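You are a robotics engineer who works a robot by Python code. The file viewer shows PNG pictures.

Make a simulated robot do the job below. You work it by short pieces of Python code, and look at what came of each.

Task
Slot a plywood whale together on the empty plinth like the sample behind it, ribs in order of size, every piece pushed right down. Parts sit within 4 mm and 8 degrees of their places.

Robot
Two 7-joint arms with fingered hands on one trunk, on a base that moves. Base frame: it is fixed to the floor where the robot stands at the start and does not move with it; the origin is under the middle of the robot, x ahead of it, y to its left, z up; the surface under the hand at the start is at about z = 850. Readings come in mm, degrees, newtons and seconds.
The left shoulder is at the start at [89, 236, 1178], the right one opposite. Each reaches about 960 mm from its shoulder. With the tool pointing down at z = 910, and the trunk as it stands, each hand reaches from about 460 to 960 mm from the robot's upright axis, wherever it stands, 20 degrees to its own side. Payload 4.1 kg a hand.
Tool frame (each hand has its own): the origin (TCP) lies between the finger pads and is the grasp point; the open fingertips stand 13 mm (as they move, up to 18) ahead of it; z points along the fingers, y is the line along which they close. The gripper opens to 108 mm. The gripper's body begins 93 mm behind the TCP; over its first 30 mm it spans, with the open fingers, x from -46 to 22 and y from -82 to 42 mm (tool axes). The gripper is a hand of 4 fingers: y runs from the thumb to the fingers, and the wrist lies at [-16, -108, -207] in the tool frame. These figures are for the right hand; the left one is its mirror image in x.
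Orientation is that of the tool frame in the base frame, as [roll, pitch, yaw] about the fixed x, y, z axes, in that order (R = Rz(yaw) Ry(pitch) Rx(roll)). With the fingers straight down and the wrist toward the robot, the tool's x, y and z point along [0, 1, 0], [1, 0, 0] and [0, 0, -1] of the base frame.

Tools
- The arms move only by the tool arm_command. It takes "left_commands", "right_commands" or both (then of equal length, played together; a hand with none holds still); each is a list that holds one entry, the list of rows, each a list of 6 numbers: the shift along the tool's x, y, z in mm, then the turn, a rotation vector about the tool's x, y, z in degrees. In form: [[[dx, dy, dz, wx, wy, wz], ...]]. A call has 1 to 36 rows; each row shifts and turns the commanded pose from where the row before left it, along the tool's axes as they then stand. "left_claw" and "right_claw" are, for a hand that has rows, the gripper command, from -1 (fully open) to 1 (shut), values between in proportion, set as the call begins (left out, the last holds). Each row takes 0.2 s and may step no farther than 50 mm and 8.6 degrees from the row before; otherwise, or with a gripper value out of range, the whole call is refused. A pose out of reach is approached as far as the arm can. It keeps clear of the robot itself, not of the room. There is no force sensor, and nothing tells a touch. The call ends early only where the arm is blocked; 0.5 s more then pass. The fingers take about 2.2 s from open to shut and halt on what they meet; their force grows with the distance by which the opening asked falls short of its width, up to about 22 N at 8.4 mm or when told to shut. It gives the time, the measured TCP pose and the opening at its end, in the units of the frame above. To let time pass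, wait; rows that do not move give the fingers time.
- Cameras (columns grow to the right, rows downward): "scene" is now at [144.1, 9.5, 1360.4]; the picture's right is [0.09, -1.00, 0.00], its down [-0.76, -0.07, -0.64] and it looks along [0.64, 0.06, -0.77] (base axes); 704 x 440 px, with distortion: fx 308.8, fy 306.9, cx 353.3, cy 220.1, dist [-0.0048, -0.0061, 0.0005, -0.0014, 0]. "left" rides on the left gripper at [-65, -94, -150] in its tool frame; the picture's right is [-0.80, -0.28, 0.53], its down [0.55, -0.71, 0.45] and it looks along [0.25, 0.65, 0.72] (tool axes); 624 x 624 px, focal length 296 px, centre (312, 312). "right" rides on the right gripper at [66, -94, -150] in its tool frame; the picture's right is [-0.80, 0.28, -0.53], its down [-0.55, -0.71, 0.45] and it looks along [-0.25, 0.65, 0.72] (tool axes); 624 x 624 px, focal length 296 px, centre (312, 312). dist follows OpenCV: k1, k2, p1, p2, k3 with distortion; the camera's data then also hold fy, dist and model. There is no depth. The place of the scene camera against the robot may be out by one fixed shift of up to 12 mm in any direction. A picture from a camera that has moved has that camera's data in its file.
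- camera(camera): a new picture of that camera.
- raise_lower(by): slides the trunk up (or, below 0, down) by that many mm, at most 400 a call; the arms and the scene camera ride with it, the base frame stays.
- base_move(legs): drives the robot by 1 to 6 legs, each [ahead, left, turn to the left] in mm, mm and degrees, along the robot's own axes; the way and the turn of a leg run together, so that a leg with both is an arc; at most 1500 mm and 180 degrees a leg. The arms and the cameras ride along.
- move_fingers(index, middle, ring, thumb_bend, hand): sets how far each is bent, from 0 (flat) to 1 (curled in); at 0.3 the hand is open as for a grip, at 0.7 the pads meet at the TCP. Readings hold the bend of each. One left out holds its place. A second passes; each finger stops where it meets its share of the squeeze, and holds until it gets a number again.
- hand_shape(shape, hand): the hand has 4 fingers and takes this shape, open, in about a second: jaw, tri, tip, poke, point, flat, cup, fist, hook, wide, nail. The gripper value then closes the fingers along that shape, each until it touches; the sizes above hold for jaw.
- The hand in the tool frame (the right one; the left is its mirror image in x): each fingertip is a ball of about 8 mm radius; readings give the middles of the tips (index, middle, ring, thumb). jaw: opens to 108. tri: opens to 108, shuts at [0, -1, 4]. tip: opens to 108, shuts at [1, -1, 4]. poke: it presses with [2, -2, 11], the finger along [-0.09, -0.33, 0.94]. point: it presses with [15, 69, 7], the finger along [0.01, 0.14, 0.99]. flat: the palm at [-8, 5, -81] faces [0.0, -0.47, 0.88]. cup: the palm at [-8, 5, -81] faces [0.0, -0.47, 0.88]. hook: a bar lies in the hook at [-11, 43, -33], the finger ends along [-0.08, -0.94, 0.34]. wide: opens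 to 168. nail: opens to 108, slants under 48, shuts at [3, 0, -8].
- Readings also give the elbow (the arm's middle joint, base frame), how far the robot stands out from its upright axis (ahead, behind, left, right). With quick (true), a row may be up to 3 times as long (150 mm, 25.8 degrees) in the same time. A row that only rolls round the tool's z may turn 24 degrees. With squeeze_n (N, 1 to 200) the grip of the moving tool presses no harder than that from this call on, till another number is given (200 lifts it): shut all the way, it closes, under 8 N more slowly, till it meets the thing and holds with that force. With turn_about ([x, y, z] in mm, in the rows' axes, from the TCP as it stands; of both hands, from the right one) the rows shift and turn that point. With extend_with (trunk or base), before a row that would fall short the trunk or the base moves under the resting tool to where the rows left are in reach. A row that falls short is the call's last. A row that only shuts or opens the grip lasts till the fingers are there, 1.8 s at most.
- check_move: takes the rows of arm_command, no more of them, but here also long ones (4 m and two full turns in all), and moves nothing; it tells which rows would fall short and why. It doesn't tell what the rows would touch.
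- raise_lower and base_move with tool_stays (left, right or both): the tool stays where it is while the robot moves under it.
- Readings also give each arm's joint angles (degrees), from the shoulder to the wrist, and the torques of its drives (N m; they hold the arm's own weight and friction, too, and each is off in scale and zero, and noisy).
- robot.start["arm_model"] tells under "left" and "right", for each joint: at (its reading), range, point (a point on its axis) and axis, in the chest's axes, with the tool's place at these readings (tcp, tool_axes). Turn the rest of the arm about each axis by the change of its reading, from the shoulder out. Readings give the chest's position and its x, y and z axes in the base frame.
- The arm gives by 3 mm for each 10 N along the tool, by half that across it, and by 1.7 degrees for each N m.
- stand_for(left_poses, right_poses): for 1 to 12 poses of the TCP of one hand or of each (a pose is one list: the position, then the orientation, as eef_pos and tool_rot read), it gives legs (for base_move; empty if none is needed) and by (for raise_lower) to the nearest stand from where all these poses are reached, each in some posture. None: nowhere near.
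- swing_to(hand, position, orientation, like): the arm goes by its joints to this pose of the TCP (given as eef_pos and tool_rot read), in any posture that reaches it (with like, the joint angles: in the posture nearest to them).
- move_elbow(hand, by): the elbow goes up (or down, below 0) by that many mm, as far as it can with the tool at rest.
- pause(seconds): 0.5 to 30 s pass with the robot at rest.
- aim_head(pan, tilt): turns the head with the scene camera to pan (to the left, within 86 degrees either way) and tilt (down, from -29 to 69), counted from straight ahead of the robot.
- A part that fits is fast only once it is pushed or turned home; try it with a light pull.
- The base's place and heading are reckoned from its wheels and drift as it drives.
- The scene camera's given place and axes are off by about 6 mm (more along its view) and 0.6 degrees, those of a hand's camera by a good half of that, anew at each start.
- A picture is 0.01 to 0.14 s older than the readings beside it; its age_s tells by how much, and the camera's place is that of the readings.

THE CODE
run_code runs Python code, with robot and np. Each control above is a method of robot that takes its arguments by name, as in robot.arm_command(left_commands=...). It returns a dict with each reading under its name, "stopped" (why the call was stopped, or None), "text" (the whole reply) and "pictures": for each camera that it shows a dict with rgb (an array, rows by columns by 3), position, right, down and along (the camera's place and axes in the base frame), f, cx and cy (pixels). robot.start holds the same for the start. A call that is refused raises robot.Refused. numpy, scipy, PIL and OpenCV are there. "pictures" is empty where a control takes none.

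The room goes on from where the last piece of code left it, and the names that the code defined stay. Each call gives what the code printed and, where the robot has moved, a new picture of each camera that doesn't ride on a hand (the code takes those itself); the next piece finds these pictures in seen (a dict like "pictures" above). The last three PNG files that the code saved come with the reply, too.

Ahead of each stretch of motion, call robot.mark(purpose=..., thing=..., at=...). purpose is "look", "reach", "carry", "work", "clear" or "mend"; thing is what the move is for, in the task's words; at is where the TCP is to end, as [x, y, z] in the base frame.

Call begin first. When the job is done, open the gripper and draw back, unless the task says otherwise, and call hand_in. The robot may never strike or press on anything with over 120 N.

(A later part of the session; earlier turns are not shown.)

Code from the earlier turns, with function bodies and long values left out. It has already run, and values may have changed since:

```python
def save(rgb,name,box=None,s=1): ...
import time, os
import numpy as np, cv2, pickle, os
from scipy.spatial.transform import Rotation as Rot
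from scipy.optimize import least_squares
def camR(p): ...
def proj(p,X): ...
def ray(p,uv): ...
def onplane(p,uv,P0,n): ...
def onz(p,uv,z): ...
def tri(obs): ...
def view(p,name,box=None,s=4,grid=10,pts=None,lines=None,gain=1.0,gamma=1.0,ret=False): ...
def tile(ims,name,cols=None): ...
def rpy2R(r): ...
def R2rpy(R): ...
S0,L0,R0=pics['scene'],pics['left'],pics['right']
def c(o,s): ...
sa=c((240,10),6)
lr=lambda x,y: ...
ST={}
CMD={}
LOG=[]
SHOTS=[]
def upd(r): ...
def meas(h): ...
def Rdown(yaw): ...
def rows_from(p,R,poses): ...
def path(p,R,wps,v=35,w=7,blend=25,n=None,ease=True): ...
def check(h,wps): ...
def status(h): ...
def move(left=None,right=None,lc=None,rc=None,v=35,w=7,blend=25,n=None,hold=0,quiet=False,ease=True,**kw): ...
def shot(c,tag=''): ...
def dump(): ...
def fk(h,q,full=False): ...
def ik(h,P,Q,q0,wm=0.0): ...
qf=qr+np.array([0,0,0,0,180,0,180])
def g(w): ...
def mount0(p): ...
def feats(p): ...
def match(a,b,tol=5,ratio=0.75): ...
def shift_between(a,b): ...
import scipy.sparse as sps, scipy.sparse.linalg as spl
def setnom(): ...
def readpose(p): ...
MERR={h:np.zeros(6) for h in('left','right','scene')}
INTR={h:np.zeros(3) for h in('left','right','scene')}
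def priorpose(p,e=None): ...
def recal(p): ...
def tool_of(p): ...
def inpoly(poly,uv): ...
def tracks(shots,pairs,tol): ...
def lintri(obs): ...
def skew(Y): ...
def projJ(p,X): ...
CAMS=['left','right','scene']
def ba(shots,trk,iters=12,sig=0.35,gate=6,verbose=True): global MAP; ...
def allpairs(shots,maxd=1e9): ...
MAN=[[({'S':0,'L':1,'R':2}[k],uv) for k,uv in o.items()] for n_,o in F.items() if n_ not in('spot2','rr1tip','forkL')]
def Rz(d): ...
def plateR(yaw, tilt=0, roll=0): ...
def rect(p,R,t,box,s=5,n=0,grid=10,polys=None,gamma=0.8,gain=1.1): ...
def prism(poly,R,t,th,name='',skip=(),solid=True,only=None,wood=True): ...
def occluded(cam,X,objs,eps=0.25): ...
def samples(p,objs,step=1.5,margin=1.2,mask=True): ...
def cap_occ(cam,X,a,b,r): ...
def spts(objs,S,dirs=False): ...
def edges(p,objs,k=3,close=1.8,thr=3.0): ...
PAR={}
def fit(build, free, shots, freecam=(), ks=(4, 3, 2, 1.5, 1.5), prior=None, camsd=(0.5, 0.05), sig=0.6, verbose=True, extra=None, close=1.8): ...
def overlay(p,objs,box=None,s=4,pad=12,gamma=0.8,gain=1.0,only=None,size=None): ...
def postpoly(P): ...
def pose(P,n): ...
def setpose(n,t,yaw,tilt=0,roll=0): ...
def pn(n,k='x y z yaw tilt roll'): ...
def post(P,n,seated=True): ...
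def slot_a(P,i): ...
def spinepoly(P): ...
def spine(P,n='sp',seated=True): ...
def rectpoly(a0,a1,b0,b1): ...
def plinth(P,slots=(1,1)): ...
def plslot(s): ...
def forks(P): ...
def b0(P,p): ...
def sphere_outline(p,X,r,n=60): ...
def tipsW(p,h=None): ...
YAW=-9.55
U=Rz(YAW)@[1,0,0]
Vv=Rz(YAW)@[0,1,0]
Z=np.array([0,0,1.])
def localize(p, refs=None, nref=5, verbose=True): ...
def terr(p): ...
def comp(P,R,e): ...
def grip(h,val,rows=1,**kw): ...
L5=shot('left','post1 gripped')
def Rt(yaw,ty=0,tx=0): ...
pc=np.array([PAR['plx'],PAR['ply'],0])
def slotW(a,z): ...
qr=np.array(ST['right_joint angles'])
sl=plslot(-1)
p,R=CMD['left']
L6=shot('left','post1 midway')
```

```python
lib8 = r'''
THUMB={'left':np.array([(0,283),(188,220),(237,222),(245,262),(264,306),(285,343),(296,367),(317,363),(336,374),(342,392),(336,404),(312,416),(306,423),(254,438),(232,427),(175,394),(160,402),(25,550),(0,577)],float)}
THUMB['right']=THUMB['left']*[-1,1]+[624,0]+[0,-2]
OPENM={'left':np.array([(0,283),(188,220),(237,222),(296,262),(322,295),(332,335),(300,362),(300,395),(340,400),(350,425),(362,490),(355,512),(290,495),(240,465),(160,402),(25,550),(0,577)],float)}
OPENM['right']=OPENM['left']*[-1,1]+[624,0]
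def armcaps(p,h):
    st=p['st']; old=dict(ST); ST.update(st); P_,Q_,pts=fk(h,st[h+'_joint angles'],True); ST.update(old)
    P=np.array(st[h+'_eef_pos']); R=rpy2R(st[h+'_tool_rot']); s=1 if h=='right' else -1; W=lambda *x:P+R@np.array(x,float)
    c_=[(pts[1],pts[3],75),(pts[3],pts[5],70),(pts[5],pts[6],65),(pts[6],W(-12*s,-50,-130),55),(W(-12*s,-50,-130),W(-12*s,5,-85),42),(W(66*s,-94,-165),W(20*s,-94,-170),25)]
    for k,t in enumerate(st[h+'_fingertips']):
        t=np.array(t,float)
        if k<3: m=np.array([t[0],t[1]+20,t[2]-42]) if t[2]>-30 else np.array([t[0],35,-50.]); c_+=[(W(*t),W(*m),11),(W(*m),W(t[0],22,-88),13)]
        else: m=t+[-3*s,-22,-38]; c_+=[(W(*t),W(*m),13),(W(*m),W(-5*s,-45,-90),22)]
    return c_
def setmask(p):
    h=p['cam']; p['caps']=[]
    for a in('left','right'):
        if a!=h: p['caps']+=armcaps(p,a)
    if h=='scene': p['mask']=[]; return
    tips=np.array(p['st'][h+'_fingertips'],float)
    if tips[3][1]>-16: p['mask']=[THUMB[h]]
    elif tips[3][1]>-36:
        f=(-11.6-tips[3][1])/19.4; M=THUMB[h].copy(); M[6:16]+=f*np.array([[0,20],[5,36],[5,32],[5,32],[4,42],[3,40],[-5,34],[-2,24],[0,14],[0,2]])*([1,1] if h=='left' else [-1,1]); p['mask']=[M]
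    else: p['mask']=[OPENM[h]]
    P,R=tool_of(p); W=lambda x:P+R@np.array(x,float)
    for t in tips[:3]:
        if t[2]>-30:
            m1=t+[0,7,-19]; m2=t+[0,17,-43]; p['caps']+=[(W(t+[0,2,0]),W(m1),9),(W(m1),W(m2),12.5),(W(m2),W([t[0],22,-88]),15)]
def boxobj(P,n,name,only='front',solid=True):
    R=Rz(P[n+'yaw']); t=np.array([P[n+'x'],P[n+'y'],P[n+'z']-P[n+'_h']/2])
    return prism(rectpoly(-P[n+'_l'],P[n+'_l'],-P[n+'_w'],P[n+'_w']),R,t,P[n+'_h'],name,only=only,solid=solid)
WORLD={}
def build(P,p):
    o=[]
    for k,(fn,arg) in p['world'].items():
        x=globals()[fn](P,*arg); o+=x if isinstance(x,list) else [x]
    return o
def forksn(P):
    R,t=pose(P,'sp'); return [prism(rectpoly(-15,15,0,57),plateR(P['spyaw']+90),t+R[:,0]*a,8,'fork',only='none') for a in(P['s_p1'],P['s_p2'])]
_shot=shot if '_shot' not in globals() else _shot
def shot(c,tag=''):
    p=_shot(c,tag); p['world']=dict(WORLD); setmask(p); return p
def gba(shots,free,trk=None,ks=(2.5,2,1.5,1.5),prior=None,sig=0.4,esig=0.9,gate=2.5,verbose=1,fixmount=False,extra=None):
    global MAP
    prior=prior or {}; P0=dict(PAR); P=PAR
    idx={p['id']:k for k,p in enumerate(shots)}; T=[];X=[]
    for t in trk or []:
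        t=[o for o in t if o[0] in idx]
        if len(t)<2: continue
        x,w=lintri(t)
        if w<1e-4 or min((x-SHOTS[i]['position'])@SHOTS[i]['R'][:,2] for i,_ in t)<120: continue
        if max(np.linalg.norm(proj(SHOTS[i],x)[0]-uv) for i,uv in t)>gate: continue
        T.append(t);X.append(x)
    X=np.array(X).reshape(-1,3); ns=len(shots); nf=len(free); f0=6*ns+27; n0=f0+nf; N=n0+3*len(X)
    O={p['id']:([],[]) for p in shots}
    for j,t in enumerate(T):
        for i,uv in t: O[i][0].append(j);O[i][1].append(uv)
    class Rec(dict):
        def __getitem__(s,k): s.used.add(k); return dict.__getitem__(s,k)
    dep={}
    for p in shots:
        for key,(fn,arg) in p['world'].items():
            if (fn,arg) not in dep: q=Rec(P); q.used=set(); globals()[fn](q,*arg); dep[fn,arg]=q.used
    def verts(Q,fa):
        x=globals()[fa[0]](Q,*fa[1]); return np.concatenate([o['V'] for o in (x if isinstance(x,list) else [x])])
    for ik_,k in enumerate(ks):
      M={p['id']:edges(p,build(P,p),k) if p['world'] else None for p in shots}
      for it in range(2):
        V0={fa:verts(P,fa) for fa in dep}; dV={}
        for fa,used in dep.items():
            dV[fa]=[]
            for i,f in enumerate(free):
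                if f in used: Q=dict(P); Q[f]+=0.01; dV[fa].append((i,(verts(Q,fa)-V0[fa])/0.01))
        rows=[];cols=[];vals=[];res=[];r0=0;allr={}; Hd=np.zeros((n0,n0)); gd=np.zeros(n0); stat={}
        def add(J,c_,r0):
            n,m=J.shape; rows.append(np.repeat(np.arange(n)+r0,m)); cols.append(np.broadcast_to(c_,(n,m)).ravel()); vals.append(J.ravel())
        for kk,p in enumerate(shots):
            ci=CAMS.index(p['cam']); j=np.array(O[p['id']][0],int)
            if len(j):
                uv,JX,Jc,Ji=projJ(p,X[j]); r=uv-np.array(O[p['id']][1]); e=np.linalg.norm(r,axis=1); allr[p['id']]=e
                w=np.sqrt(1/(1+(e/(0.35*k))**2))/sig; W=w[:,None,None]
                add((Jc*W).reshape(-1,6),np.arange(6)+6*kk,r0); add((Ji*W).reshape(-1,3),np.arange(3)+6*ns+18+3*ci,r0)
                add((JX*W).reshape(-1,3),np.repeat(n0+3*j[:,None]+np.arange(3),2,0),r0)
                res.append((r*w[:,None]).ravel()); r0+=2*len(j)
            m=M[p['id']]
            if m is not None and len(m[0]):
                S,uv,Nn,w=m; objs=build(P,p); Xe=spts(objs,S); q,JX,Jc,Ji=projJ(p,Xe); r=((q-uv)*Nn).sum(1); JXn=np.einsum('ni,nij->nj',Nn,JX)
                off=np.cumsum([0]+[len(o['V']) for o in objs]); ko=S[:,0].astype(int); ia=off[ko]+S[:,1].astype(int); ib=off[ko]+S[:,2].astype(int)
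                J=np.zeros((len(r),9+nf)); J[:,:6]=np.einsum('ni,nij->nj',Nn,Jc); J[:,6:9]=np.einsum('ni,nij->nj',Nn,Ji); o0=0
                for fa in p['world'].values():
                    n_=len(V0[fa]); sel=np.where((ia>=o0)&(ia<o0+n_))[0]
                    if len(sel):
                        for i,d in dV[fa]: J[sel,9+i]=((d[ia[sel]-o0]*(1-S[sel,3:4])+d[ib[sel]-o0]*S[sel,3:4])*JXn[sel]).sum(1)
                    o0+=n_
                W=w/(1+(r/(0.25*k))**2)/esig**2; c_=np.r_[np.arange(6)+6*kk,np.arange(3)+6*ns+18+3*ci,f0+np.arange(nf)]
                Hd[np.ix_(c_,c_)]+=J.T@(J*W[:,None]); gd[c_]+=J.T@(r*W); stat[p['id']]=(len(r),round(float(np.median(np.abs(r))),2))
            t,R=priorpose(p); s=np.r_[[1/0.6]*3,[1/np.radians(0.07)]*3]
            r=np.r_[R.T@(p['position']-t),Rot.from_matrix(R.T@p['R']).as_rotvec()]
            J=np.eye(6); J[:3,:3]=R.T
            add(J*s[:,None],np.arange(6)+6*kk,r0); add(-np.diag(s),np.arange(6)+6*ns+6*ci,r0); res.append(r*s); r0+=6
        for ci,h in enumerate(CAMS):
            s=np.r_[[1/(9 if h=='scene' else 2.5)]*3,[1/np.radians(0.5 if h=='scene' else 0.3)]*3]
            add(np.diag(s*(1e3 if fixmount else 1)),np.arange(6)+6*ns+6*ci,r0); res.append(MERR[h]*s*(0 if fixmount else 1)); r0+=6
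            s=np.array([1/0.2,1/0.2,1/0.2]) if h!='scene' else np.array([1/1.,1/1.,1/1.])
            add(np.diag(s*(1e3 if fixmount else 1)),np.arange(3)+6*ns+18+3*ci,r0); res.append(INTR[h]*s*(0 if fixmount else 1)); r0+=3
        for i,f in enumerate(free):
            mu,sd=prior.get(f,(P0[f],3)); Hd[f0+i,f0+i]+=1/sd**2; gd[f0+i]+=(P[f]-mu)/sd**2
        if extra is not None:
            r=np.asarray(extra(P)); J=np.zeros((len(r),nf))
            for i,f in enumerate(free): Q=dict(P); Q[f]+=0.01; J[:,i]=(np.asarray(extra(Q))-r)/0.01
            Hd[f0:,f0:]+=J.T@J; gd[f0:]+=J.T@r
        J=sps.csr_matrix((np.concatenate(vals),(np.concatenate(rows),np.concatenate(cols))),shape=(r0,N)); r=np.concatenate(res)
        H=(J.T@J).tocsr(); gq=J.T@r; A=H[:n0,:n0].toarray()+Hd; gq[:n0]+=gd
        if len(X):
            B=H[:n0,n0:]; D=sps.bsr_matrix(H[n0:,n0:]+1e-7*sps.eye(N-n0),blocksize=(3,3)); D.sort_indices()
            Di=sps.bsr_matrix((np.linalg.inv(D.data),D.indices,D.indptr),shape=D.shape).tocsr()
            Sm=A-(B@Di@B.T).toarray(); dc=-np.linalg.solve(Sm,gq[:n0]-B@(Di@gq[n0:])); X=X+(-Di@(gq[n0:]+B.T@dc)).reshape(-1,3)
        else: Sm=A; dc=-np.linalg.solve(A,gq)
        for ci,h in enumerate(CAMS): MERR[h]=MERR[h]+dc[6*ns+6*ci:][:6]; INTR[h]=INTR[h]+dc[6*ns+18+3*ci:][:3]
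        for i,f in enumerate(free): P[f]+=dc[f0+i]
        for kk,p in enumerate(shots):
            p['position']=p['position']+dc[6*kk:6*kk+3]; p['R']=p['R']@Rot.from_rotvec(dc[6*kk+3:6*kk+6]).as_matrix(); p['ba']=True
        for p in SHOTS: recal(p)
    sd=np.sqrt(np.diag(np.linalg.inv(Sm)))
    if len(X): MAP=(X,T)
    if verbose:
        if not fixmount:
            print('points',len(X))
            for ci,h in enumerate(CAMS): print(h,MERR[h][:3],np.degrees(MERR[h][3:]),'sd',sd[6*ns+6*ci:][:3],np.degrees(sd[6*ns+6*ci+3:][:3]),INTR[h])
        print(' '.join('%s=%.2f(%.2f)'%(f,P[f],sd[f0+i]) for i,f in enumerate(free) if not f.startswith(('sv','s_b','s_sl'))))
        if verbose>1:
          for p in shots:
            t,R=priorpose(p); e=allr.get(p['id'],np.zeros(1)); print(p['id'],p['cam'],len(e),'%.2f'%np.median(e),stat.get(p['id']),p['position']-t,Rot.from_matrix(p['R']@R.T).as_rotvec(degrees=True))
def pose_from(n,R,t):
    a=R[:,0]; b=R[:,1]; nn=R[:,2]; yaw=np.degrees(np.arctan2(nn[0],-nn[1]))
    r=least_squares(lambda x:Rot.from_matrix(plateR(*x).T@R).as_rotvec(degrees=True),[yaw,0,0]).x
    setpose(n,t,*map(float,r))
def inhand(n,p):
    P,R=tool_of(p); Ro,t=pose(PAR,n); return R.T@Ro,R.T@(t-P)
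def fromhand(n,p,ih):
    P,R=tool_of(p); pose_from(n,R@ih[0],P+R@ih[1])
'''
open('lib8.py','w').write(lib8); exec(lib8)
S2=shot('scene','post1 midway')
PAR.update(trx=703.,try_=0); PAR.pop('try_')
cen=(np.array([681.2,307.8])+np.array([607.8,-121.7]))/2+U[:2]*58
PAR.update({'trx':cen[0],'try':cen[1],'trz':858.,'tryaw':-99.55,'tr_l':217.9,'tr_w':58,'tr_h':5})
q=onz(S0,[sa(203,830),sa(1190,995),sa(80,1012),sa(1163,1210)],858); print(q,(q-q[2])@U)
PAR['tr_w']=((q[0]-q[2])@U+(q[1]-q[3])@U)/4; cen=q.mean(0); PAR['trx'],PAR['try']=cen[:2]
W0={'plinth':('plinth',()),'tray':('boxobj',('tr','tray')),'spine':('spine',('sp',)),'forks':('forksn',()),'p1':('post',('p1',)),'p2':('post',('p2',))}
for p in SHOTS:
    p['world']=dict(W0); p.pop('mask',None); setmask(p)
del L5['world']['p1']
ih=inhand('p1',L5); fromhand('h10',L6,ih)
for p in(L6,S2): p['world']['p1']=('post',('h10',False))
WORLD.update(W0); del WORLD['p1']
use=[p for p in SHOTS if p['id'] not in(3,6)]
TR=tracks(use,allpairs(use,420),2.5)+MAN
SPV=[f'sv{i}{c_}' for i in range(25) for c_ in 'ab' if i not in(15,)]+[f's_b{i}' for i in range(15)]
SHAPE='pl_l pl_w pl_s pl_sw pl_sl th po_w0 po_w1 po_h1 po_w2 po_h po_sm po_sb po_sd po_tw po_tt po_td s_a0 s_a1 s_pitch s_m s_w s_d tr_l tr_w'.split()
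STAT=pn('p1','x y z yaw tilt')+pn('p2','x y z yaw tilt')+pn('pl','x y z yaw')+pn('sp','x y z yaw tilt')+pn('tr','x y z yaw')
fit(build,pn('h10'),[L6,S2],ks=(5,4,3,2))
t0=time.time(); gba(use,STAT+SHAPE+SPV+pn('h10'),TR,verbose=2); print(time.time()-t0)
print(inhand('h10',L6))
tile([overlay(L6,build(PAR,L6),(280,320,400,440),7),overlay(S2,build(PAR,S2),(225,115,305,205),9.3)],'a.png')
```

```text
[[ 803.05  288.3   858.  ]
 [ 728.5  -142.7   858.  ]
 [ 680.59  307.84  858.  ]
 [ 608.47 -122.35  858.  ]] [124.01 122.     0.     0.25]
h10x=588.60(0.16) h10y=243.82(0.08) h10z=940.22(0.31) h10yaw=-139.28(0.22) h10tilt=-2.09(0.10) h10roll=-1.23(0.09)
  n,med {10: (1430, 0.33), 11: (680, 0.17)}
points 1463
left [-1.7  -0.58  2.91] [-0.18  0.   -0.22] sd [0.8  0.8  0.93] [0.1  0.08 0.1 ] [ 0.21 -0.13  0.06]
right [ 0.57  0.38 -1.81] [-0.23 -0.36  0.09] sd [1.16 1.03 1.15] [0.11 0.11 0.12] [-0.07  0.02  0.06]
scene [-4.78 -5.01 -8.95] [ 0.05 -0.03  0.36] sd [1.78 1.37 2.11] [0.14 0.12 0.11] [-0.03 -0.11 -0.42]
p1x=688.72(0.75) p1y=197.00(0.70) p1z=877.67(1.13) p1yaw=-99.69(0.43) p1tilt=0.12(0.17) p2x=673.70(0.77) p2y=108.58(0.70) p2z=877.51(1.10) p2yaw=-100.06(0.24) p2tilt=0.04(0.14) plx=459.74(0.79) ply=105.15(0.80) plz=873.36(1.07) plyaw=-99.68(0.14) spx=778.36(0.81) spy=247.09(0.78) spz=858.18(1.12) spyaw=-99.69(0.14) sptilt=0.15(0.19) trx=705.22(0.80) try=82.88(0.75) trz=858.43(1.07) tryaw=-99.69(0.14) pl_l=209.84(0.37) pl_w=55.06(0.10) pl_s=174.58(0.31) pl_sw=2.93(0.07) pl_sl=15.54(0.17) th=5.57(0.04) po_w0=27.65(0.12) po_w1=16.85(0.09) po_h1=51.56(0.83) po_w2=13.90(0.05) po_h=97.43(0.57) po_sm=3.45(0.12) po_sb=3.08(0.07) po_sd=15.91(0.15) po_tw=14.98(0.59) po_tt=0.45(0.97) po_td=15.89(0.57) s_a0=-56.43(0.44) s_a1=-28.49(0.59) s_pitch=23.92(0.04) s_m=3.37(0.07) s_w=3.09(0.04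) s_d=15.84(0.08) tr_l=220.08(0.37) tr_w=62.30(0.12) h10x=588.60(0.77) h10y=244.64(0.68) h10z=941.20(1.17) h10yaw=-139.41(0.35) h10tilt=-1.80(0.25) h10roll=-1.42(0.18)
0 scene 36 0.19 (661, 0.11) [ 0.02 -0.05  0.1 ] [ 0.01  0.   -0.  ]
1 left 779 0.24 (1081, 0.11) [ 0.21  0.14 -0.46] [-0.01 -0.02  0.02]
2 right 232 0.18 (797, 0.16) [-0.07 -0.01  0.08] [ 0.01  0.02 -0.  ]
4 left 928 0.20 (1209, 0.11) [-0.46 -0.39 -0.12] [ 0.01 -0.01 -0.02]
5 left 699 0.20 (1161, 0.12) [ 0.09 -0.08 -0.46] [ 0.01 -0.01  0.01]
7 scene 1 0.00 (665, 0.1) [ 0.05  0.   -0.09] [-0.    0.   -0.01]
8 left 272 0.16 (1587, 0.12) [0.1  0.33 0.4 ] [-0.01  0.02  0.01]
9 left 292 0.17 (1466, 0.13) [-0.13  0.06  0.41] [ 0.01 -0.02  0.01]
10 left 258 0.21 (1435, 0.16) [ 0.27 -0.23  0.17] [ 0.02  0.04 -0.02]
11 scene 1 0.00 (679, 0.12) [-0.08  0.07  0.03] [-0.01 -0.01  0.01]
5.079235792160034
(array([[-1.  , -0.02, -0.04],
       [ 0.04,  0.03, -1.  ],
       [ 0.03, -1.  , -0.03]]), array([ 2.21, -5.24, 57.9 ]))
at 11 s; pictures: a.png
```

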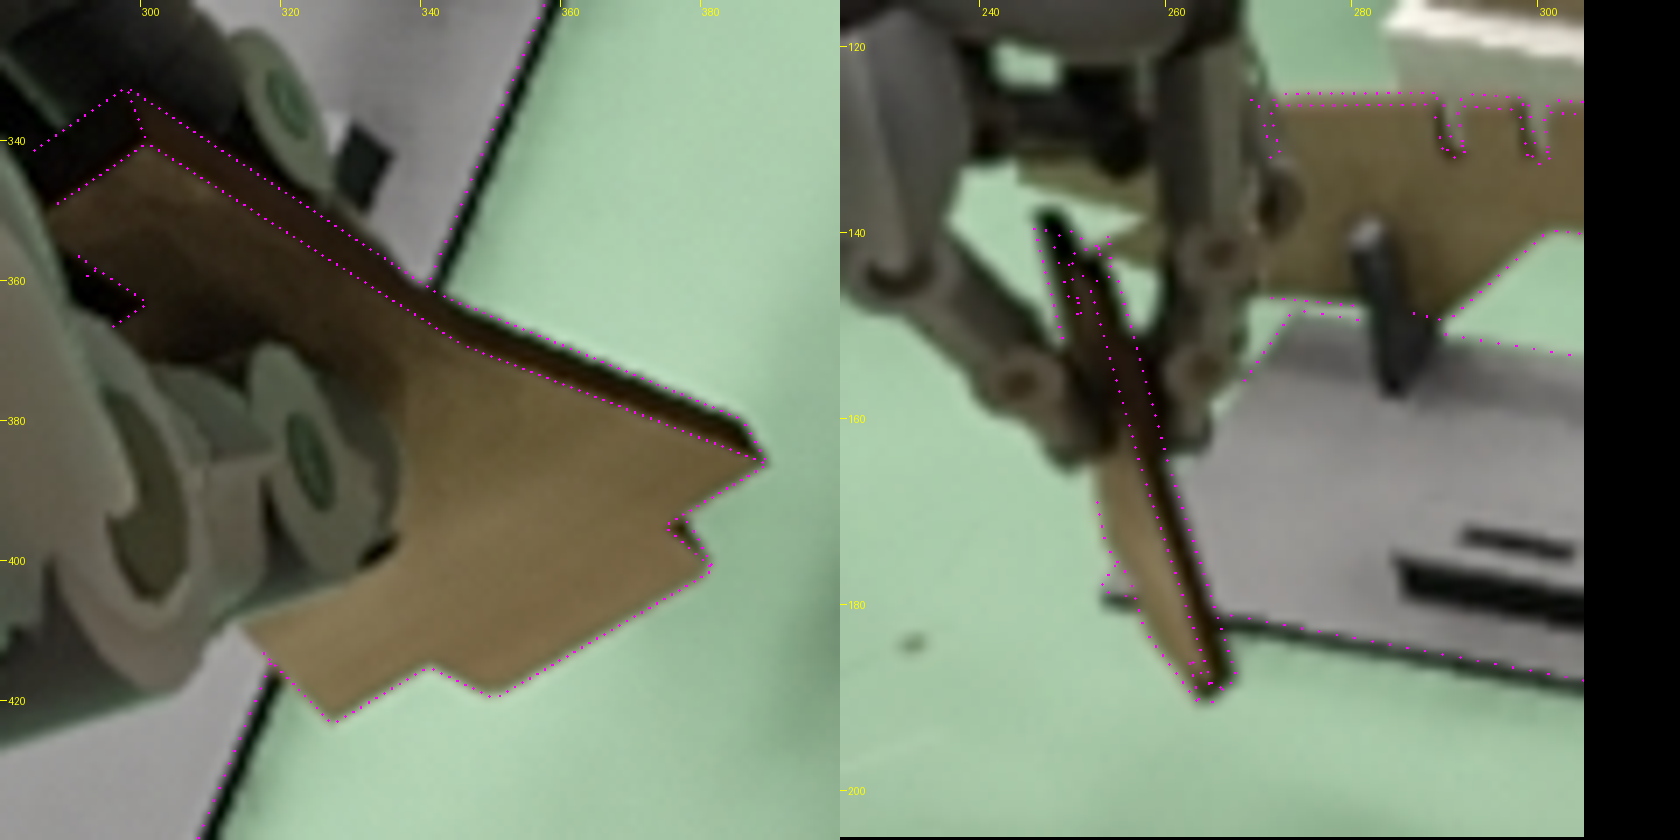

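```python
def toolfor(Ro,t,ih):
    R=Ro@ih[0].T; return np.asarray(t,float)-R@ih[1],R
ih=inhand('h10',L6)
Rtar=plateR(PAR['plyaw']-90)
e=terr(L6); print(e)
P_,R_=toolfor(Rtar,plslot(-1)+Z*23,ih); print(P_,R2rpy(R_))
move(left=[comp(P_+[0,0,12],R_,e),comp(P_,R_,e)],v=30,blend=10)
L7=shot('left','post1 hover'); S3=shot('scene','post1 hover')
fromhand('h12',L7,ih)
for p in(L7,S3): p['world']['p1']=('post',('h12',False))
gba([L7,S3],pn('h12'),ks=(4,3,2,1.5,1.5),fixmount=True,verbose=2)
print(inhand('h12',L7)[1],ST['left_fingertips'],terr(L7))
def rel(n,Rt_,tt):
    R,t=pose(PAR,n); return Rt_.T@(t-tt),Rot.from_matrix(Rt_.T@R).as_rotvec(degrees=True)
print('rel (a,b,n)',rel('h12',Rtar,plslot(-1)))
tile([overlay(L7,build(PAR,L7),(280,320,420,460),6),overlay(S3,build(PAR,S3),(180,160,280,260),8.4),overlay(L6,build(PAR,L6),(480,470,560,540),9)],'a.png',2)
```

```text
(array([ 0.11, -0.74, -0.89]), array([-0.11,  0.  ,  0.2 ]))
[487.65 274.21 954.45] [178.06   1.41 -12.09]
left t=12.9 pos [486.2 274.5 955.2] rot [178.1   1.2 -12.3] err [-1.34 -0.45 -0.14] [-0.11 -0.21 -0.01] w=0.4
h12x=487.51(0.17) h12y=280.79(0.26) h12z=896.52(0.46) h12yaw=171.03(0.38) h12tilt=-1.33(0.21) h12roll=-1.26(0.14)
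12 left 1 0.00 (834, 0.17) [ 0.58 -0.45 -0.43] [ 0.01 -0.03 -0.03]
13 scene 1 0.00 (689, 0.12) [ 0.01  0.1  -0.02] [-0.01  0.   -0.  ]
[ 1.29 -8.68 58.3 ] [[-11.1, 6.0, 4.5], [11.4, 6.1, 3.5], [26.8, -5.6, -70.9], [-1.2, -9.6, 1.5]] (array([-1.58, -0.63, -0.23]), array([-0.2 , -0.24, -0.07]))
rel (a,b,n) (array([ 2.16, 23.16,  3.23]), array([-1.34,  0.71, -1.25]))
at 13 s; pictures: scene, a.png
```

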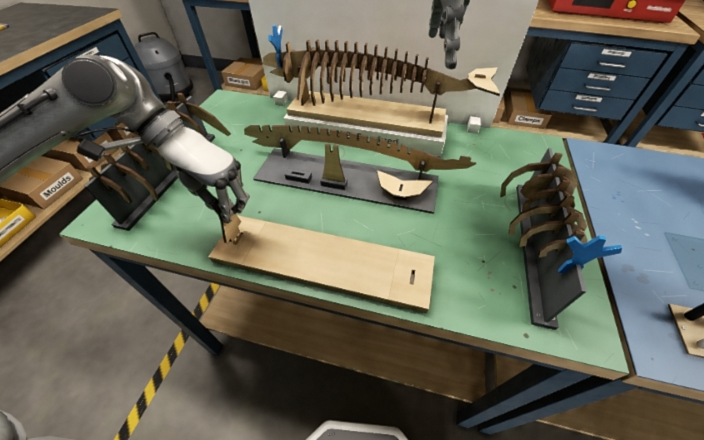

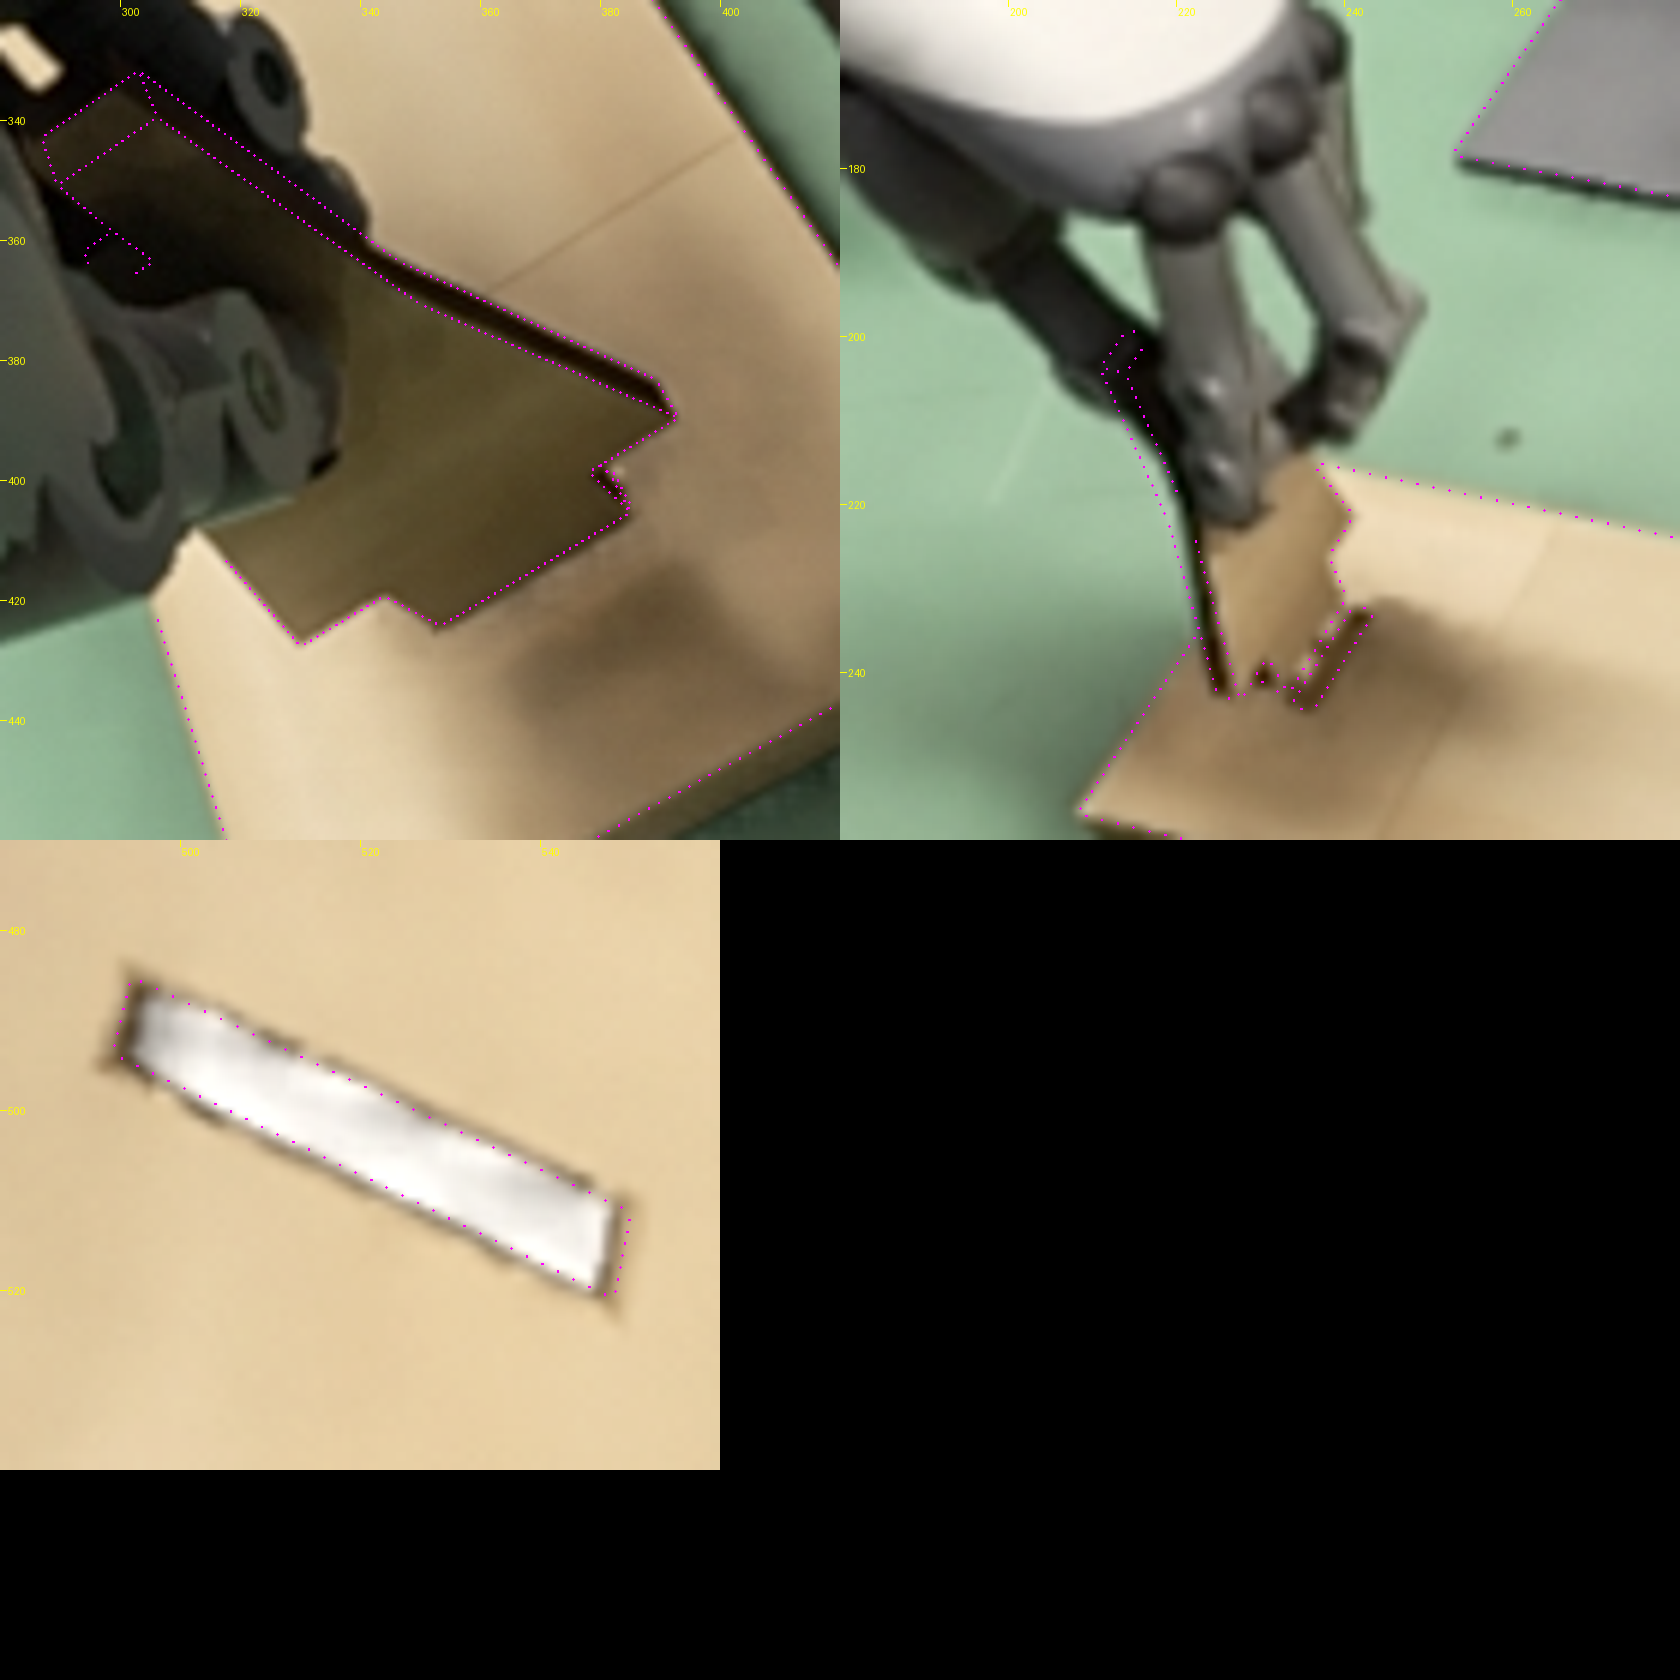

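```python
def wire(p,o): 
    uv=proj(p,o['V']); return [([uv[i],uv[j]],(255,0,255)) for i,j in o['E']]
ims=[]
for p,n in((L5,'p1'),(L6,'h10'),(L7,'h12')):
    ims.append(view(p,'',(270,290,400,440),4.6,20,lines=[sphere_outline(p,X,r) for X,r in zip(tipsW(p),(7.3,7.3,7.3,8.7))],pts=proj(p,post(PAR,n,False)['V']),gamma=0.45,ret=True))
tile(ims,'a.png')
for s,c_ in LOG: print(s['time'],s['left_fingertips'],s['left_bend'],s['left_grip_width'])
r=robot.check_move(left_commands=[[[0,0,0,0,0,0]]]); print(r['text'])
```

```text
3.0 [[-8.5, 28.7, 4.4], [9.5, 28.6, 4.3], [27.4, -8.1, -59.5], [3.3, -31.0, 2.8]] [0.54, 0.54, 0.95, 0.54] 43.0
4.3 [[-8.5, 28.7, 4.4], [9.5, 28.6, 4.3], [27.4, -8.1, -59.5], [3.3, -31.0, 2.8]] [0.54, 0.54, 0.95, 0.54] 43.0
5.8 [[-8.5, 28.7, 4.4], [9.5, 28.6, 4.3], [27.4, -8.1, -59.5], [3.3, -31.0, 2.8]] [0.54, 0.54, 0.95, 0.54] 43.0
8.3 [[-9.1, 5.3, 4.8], [7.2, 6.1, 4.4], [27.4, -6.1, -65.7], [-1.0, -11.6, 3.1]] [0.7, 0.7, 0.99, 0.67] 0.1
10.6 [[-6.3, 5.8, 5.0], [7.9, 4.5, 4.8], [26.8, -5.6, -70.9], [-1.0, -11.6, 3.1]] [0.7, 0.71, 1.0, 0.67] 0.1
12.9 [[-11.1, 6.0, 4.5], [11.4, 6.1, 3.5], [26.8, -5.6, -70.9], [-1.2, -9.6, 1.5]] [0.69, 0.7, 1.0, 0.67] 0.4
every row is in reach
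left fingertips at the last pose, as now bent (base frame): [[474.0, 271.0, 951.0], [496.0, 266.0, 951.0], [516.0, 276.0, 1025.0], [488.0, 285.0, 953.0]]
at 13 s; pictures: scene, a.png
```

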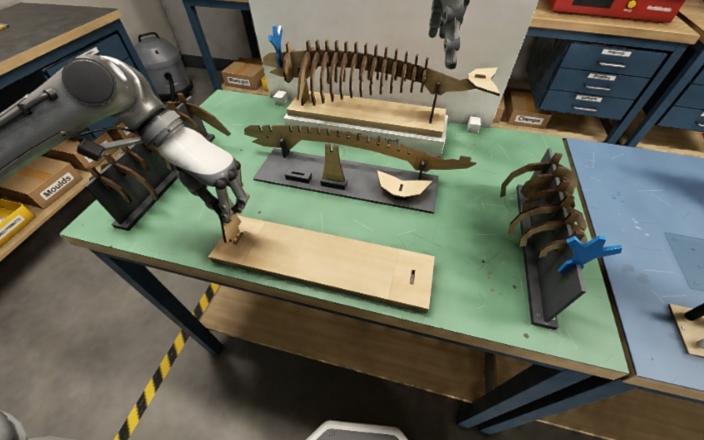

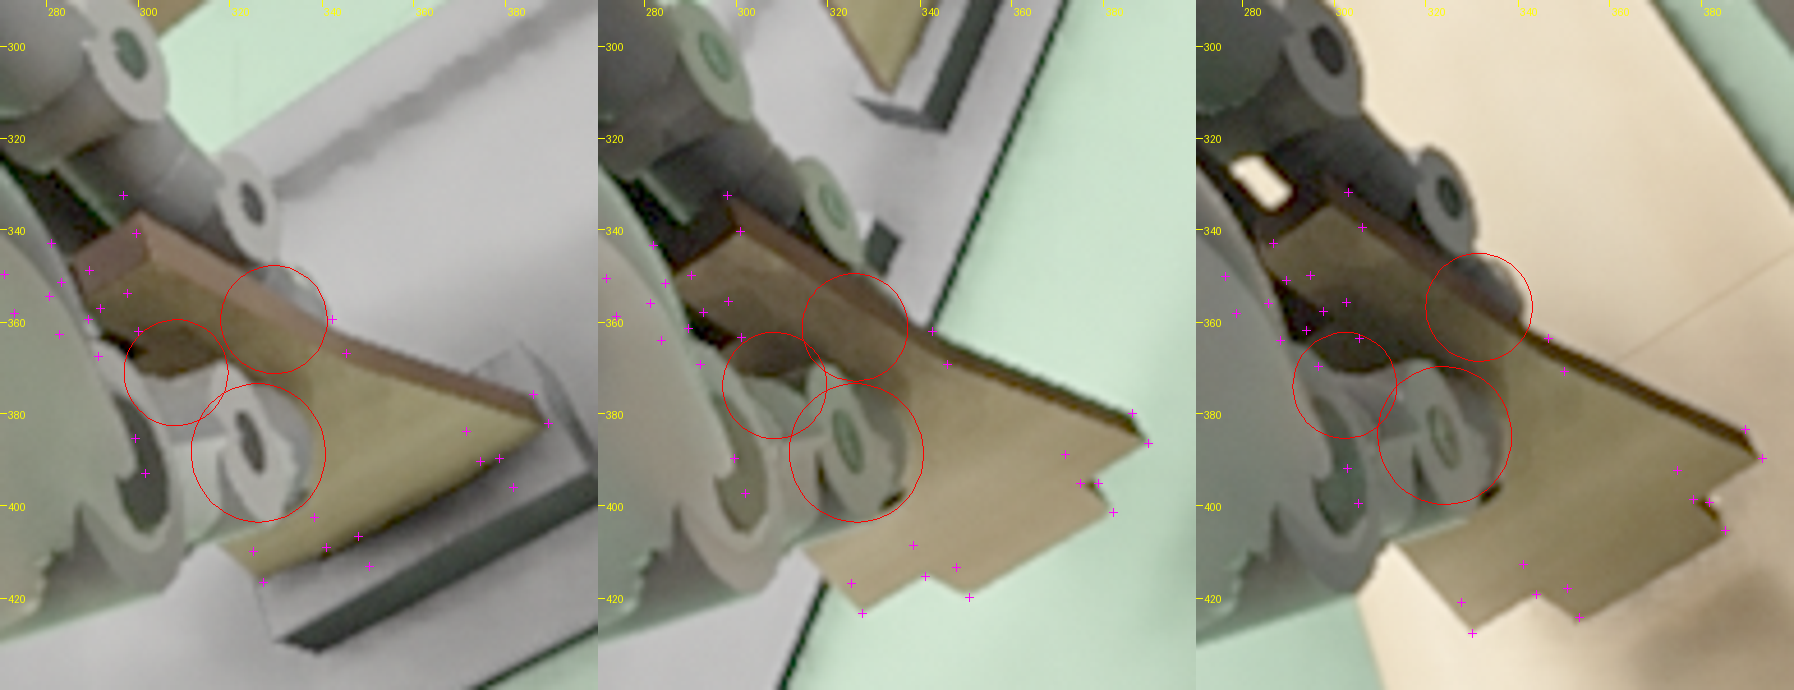

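```python
PAR['h12tilt']=-4.5
fit(build,pn('h12'),[L7,S3],ks=(3,2,1.5,1.5))
print('rel (a,b,n)',rel('h12',Rtar,plslot(-1)),inhand('h12',L7))
tile([overlay(L7,build(PAR,L7),(280,320,420,460),6,gamma=0.5),overlay(S3,build(PAR,S3),(195,185,265,255),12,gamma=0.5)],'a.png',2)
```

```text
h12x=487.47(0.08) h12y=281.27(0.11) h12z=897.12(0.21) h12yaw=170.13(0.22) h12tilt=-4.48(0.09) h12roll=0.13(0.08)
  n,med {12: (845, 0.16), 13: (687, 0.12)}
rel (a,b,n) (array([ 2.28, 23.76,  3.69]), array([-4.48, -0.19,  0.13])) (array([[-1.  , -0.01, -0.04],
       [ 0.04,  0.11, -0.99],
       [ 0.02, -0.99, -0.11]]), array([ 1.14, -9.11, 57.69]))
at 13 s; pictures: a.png
```

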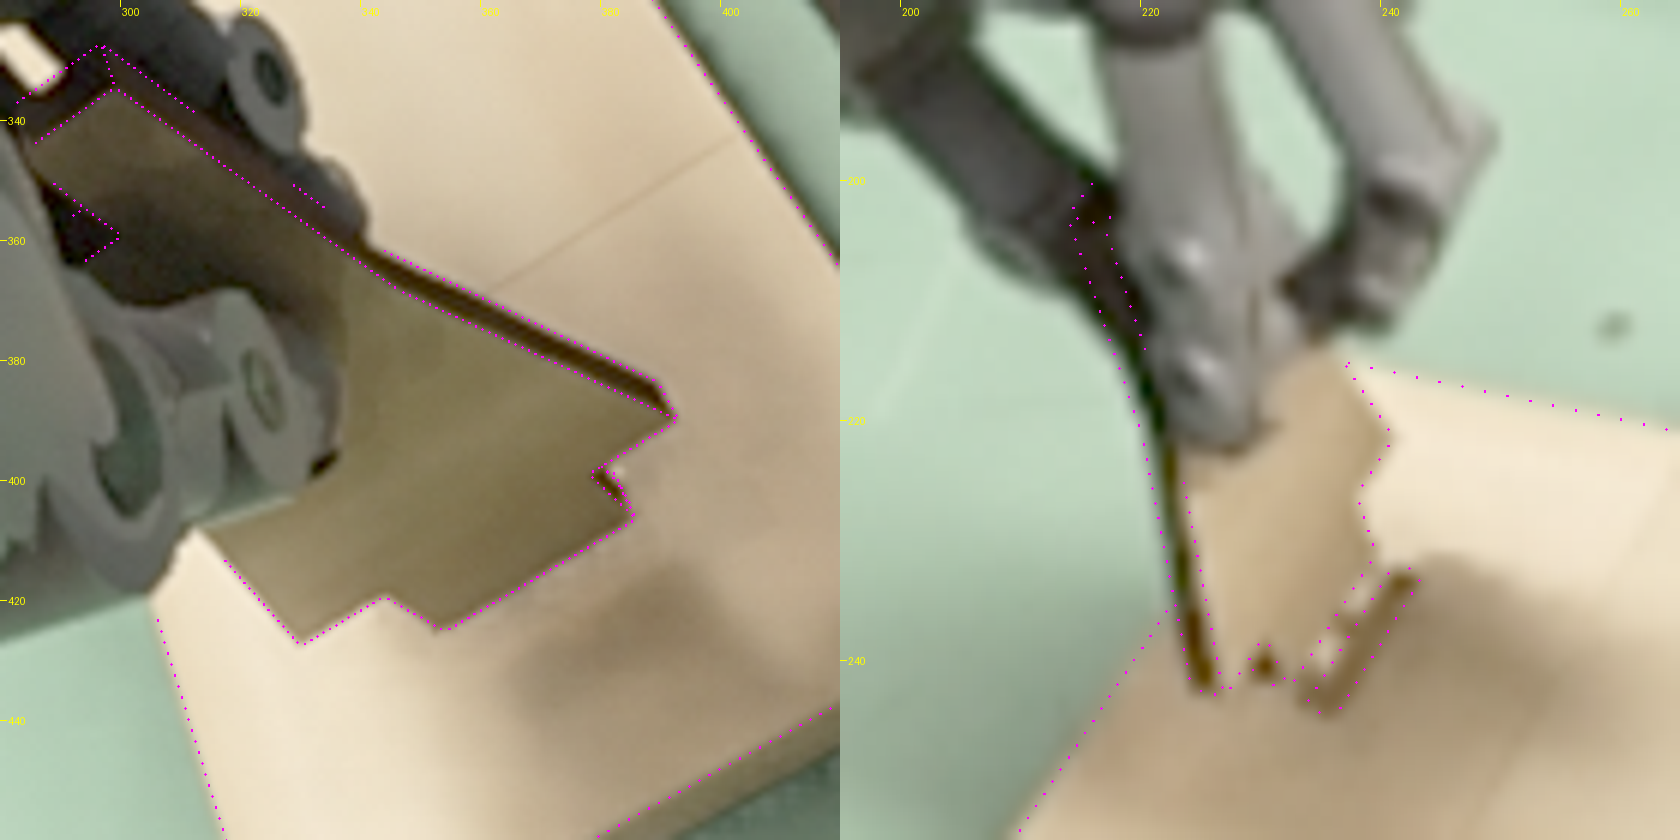

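```python
def correct(h,n,Rt_,tt):
    # commanded pose that brings the held part n (as fitted) to the pose Rt_,tt
    Ro,t=pose(PAR,n); D=Rt_@Ro.T; p,R=CMD[h]
    return np.asarray(tt,float)+D@(p-t),D@R
HN=[20]
def heldfit(h,key,fn,arg,prev,prevshot,cams=None,tilts=(0,),show=None,verbose=True,prior=None,ks=(3,2,1.5,1.5)):
    ps=[shot(c_,key) for c_ in (cams or [h,'scene'])]; n='h%d'%ps[0]['id']; ih=inhand(prev,prevshot)
    gba(ps,[],ks=(3,2,1.5),fixmount=True,verbose=0)
    for p in ps: p['world'][key]=(fn,(n,)+tuple(arg))
    only=lambda P,p:[dict(o,E=o['E'] if o['name']==n else np.zeros((0,2),int)) for o in build(P,p)]
    best=None
    for dt in tilts:
        D=Rot.from_rotvec([dt,0,0],degrees=True).as_matrix(); c0=np.array([0,-2,4.])
        fromhand(n,ps[0],(D@ih[0],c0+D@(ih[1]-c0)))
        fit(only,pn(n),ps,ks=ks,verbose=False)
        sc=0;tot=0
        for p in ps:
            m=edges(p,only(PAR,p),1.5)
            if m is None: continue
            r=((proj(p,spts(only(PAR,p),m[0]))-m[1])*m[2]).sum(1); sc+=(m[3]*np.exp(-(r/0.5)**2)).sum(); tot+=len(r)
        if best is None or sc>best[0]: best=(sc,tot,{k:PAR[k] for k in pn(n)})
    PAR.update(best[2])
    if verbose:
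        R,t=inhand(n,ps[0]); print(n,'score %.0f/%d'%best[:2],'inhand',t,Rot.from_matrix(R@ih[0].T).as_rotvec(degrees=True),'terr',*terr(ps[0]),ST[h+'_fingertips'])
    return n,ps
move(left=[correct('left','h12',Rtar,plslot(-1)+Z*18.5)],v=10,w=3,n=2)
n,ps=heldfit('left','p1','post',(False,),'h12',L7,tilts=(0,2,-2))
print('rel',rel(n,Rtar,plslot(-1)))
tile([overlay(ps[0],build(PAR,ps[0]),(280,320,420,460),6,gamma=0.5),overlay(ps[1],build(PAR,ps[1]),(195,185,265,255),12,gamma=0.5)],'a.png',2)
```

```text
left t=13.8 pos [488.8 275.1 951.5] rot [173.6   1.  -12.4] err [-1.03 -0.35  1.11] [-0.11 -0.08 -0.2 ] w=0.4
h14 score 173/247 inhand [  1.36 -11.51  57.31] [ 3.41  0.17 -1.37] terr [-1.25 -0.98  0.55] [-0.09 -0.17 -0.22] [[-9.4, 6.3, 4.7], [11.6, 6.4, 4.3], [26.8, -5.6, -70.9], [-1.1, -9.2, 2.4]]
rel (array([-0.63, 19.33,  2.24]), array([-3.52,  1.16, -0.08]))
at 14 s; pictures: scene, a.png
```

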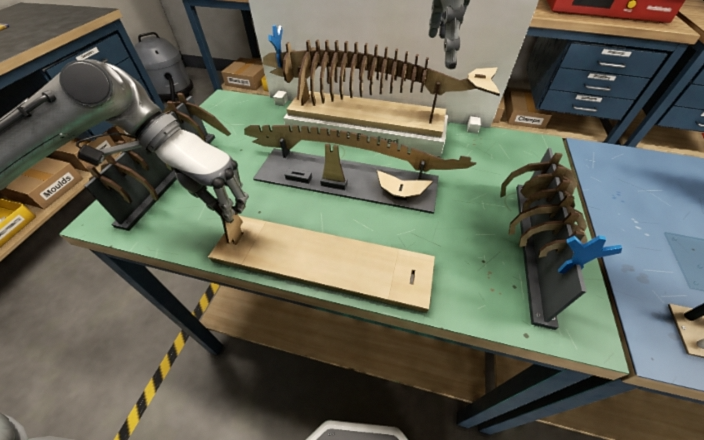

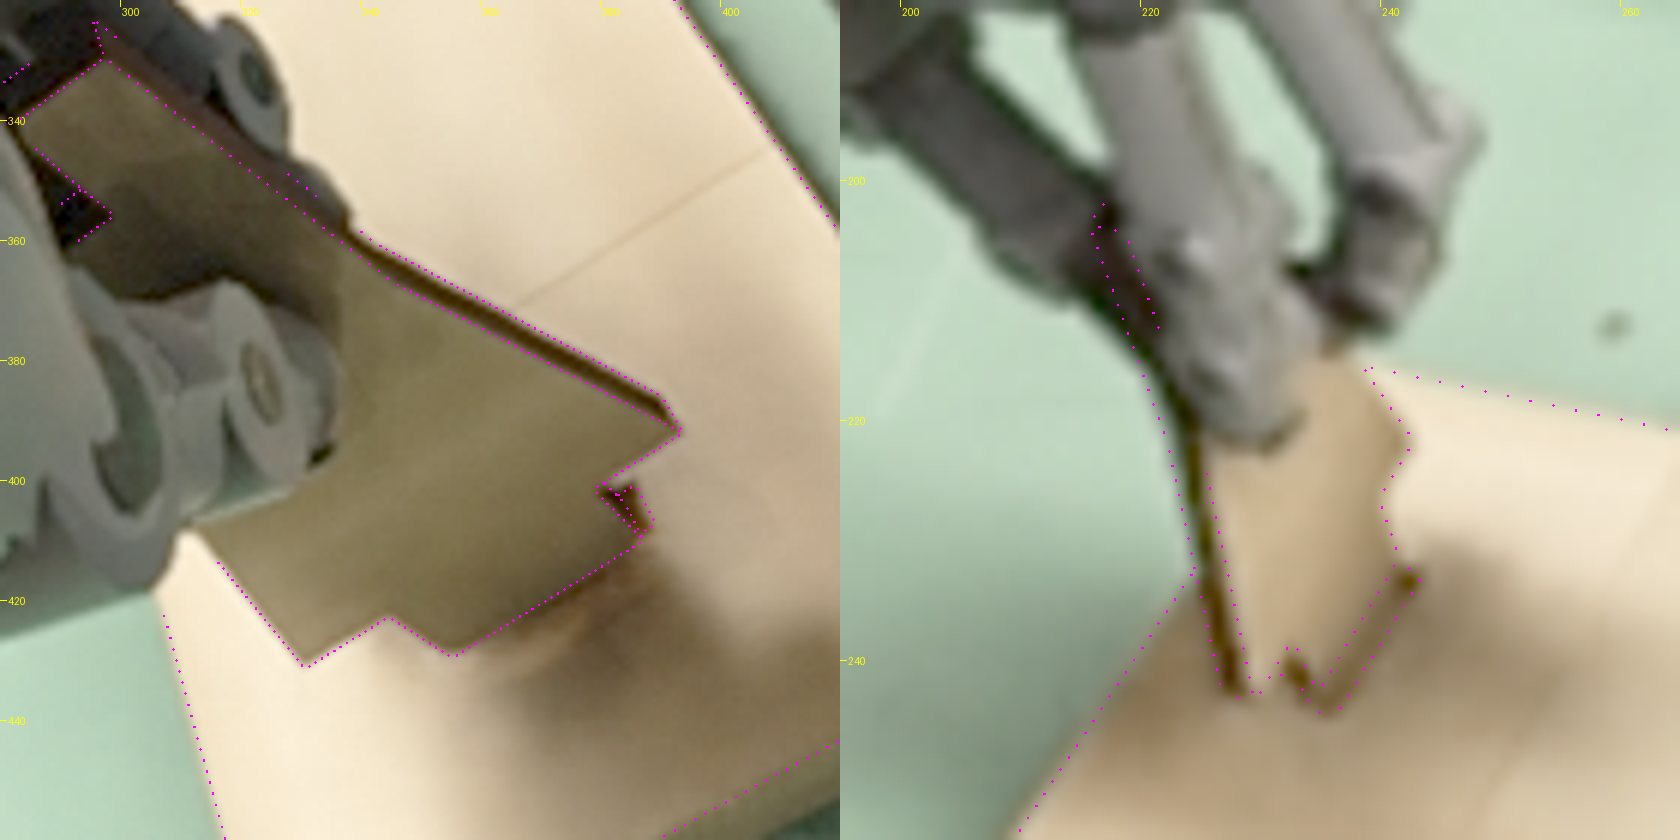

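```python
upd(robot.pause(seconds=0.8))
n,ps=heldfit('left','p1','post',(False,),n,ps[0],tilts=(0,2,4))
print('rel',rel(n,Rtar,plslot(-1)))
pr=shot('right','side look')
tile([overlay(ps[0],build(PAR,ps[0]),(280,320,420,460),5,gamma=0.5),overlay(ps[1],build(PAR,ps[1]),(195,185,265,255),10,gamma=0.5)],'a.png',2)
```

```text
h16 score 166/255 inhand [ -1.15 -11.36  58.08] [-0.61 -3.03  7.15] terr [-1.12 -0.99  0.28] [-0.03 -0.18 -0.22] [[-11.6, 5.4, 5.5], [5.6, 6.8, 4.8], [26.8, -5.6, -70.9], [-0.9, -10.4, 1.4]]
rel (array([ 1.77, 18.36,  2.2 ]), array([-2.97, -6.34,  1.95]))
at 15 s; pictures: scene, a.png
```

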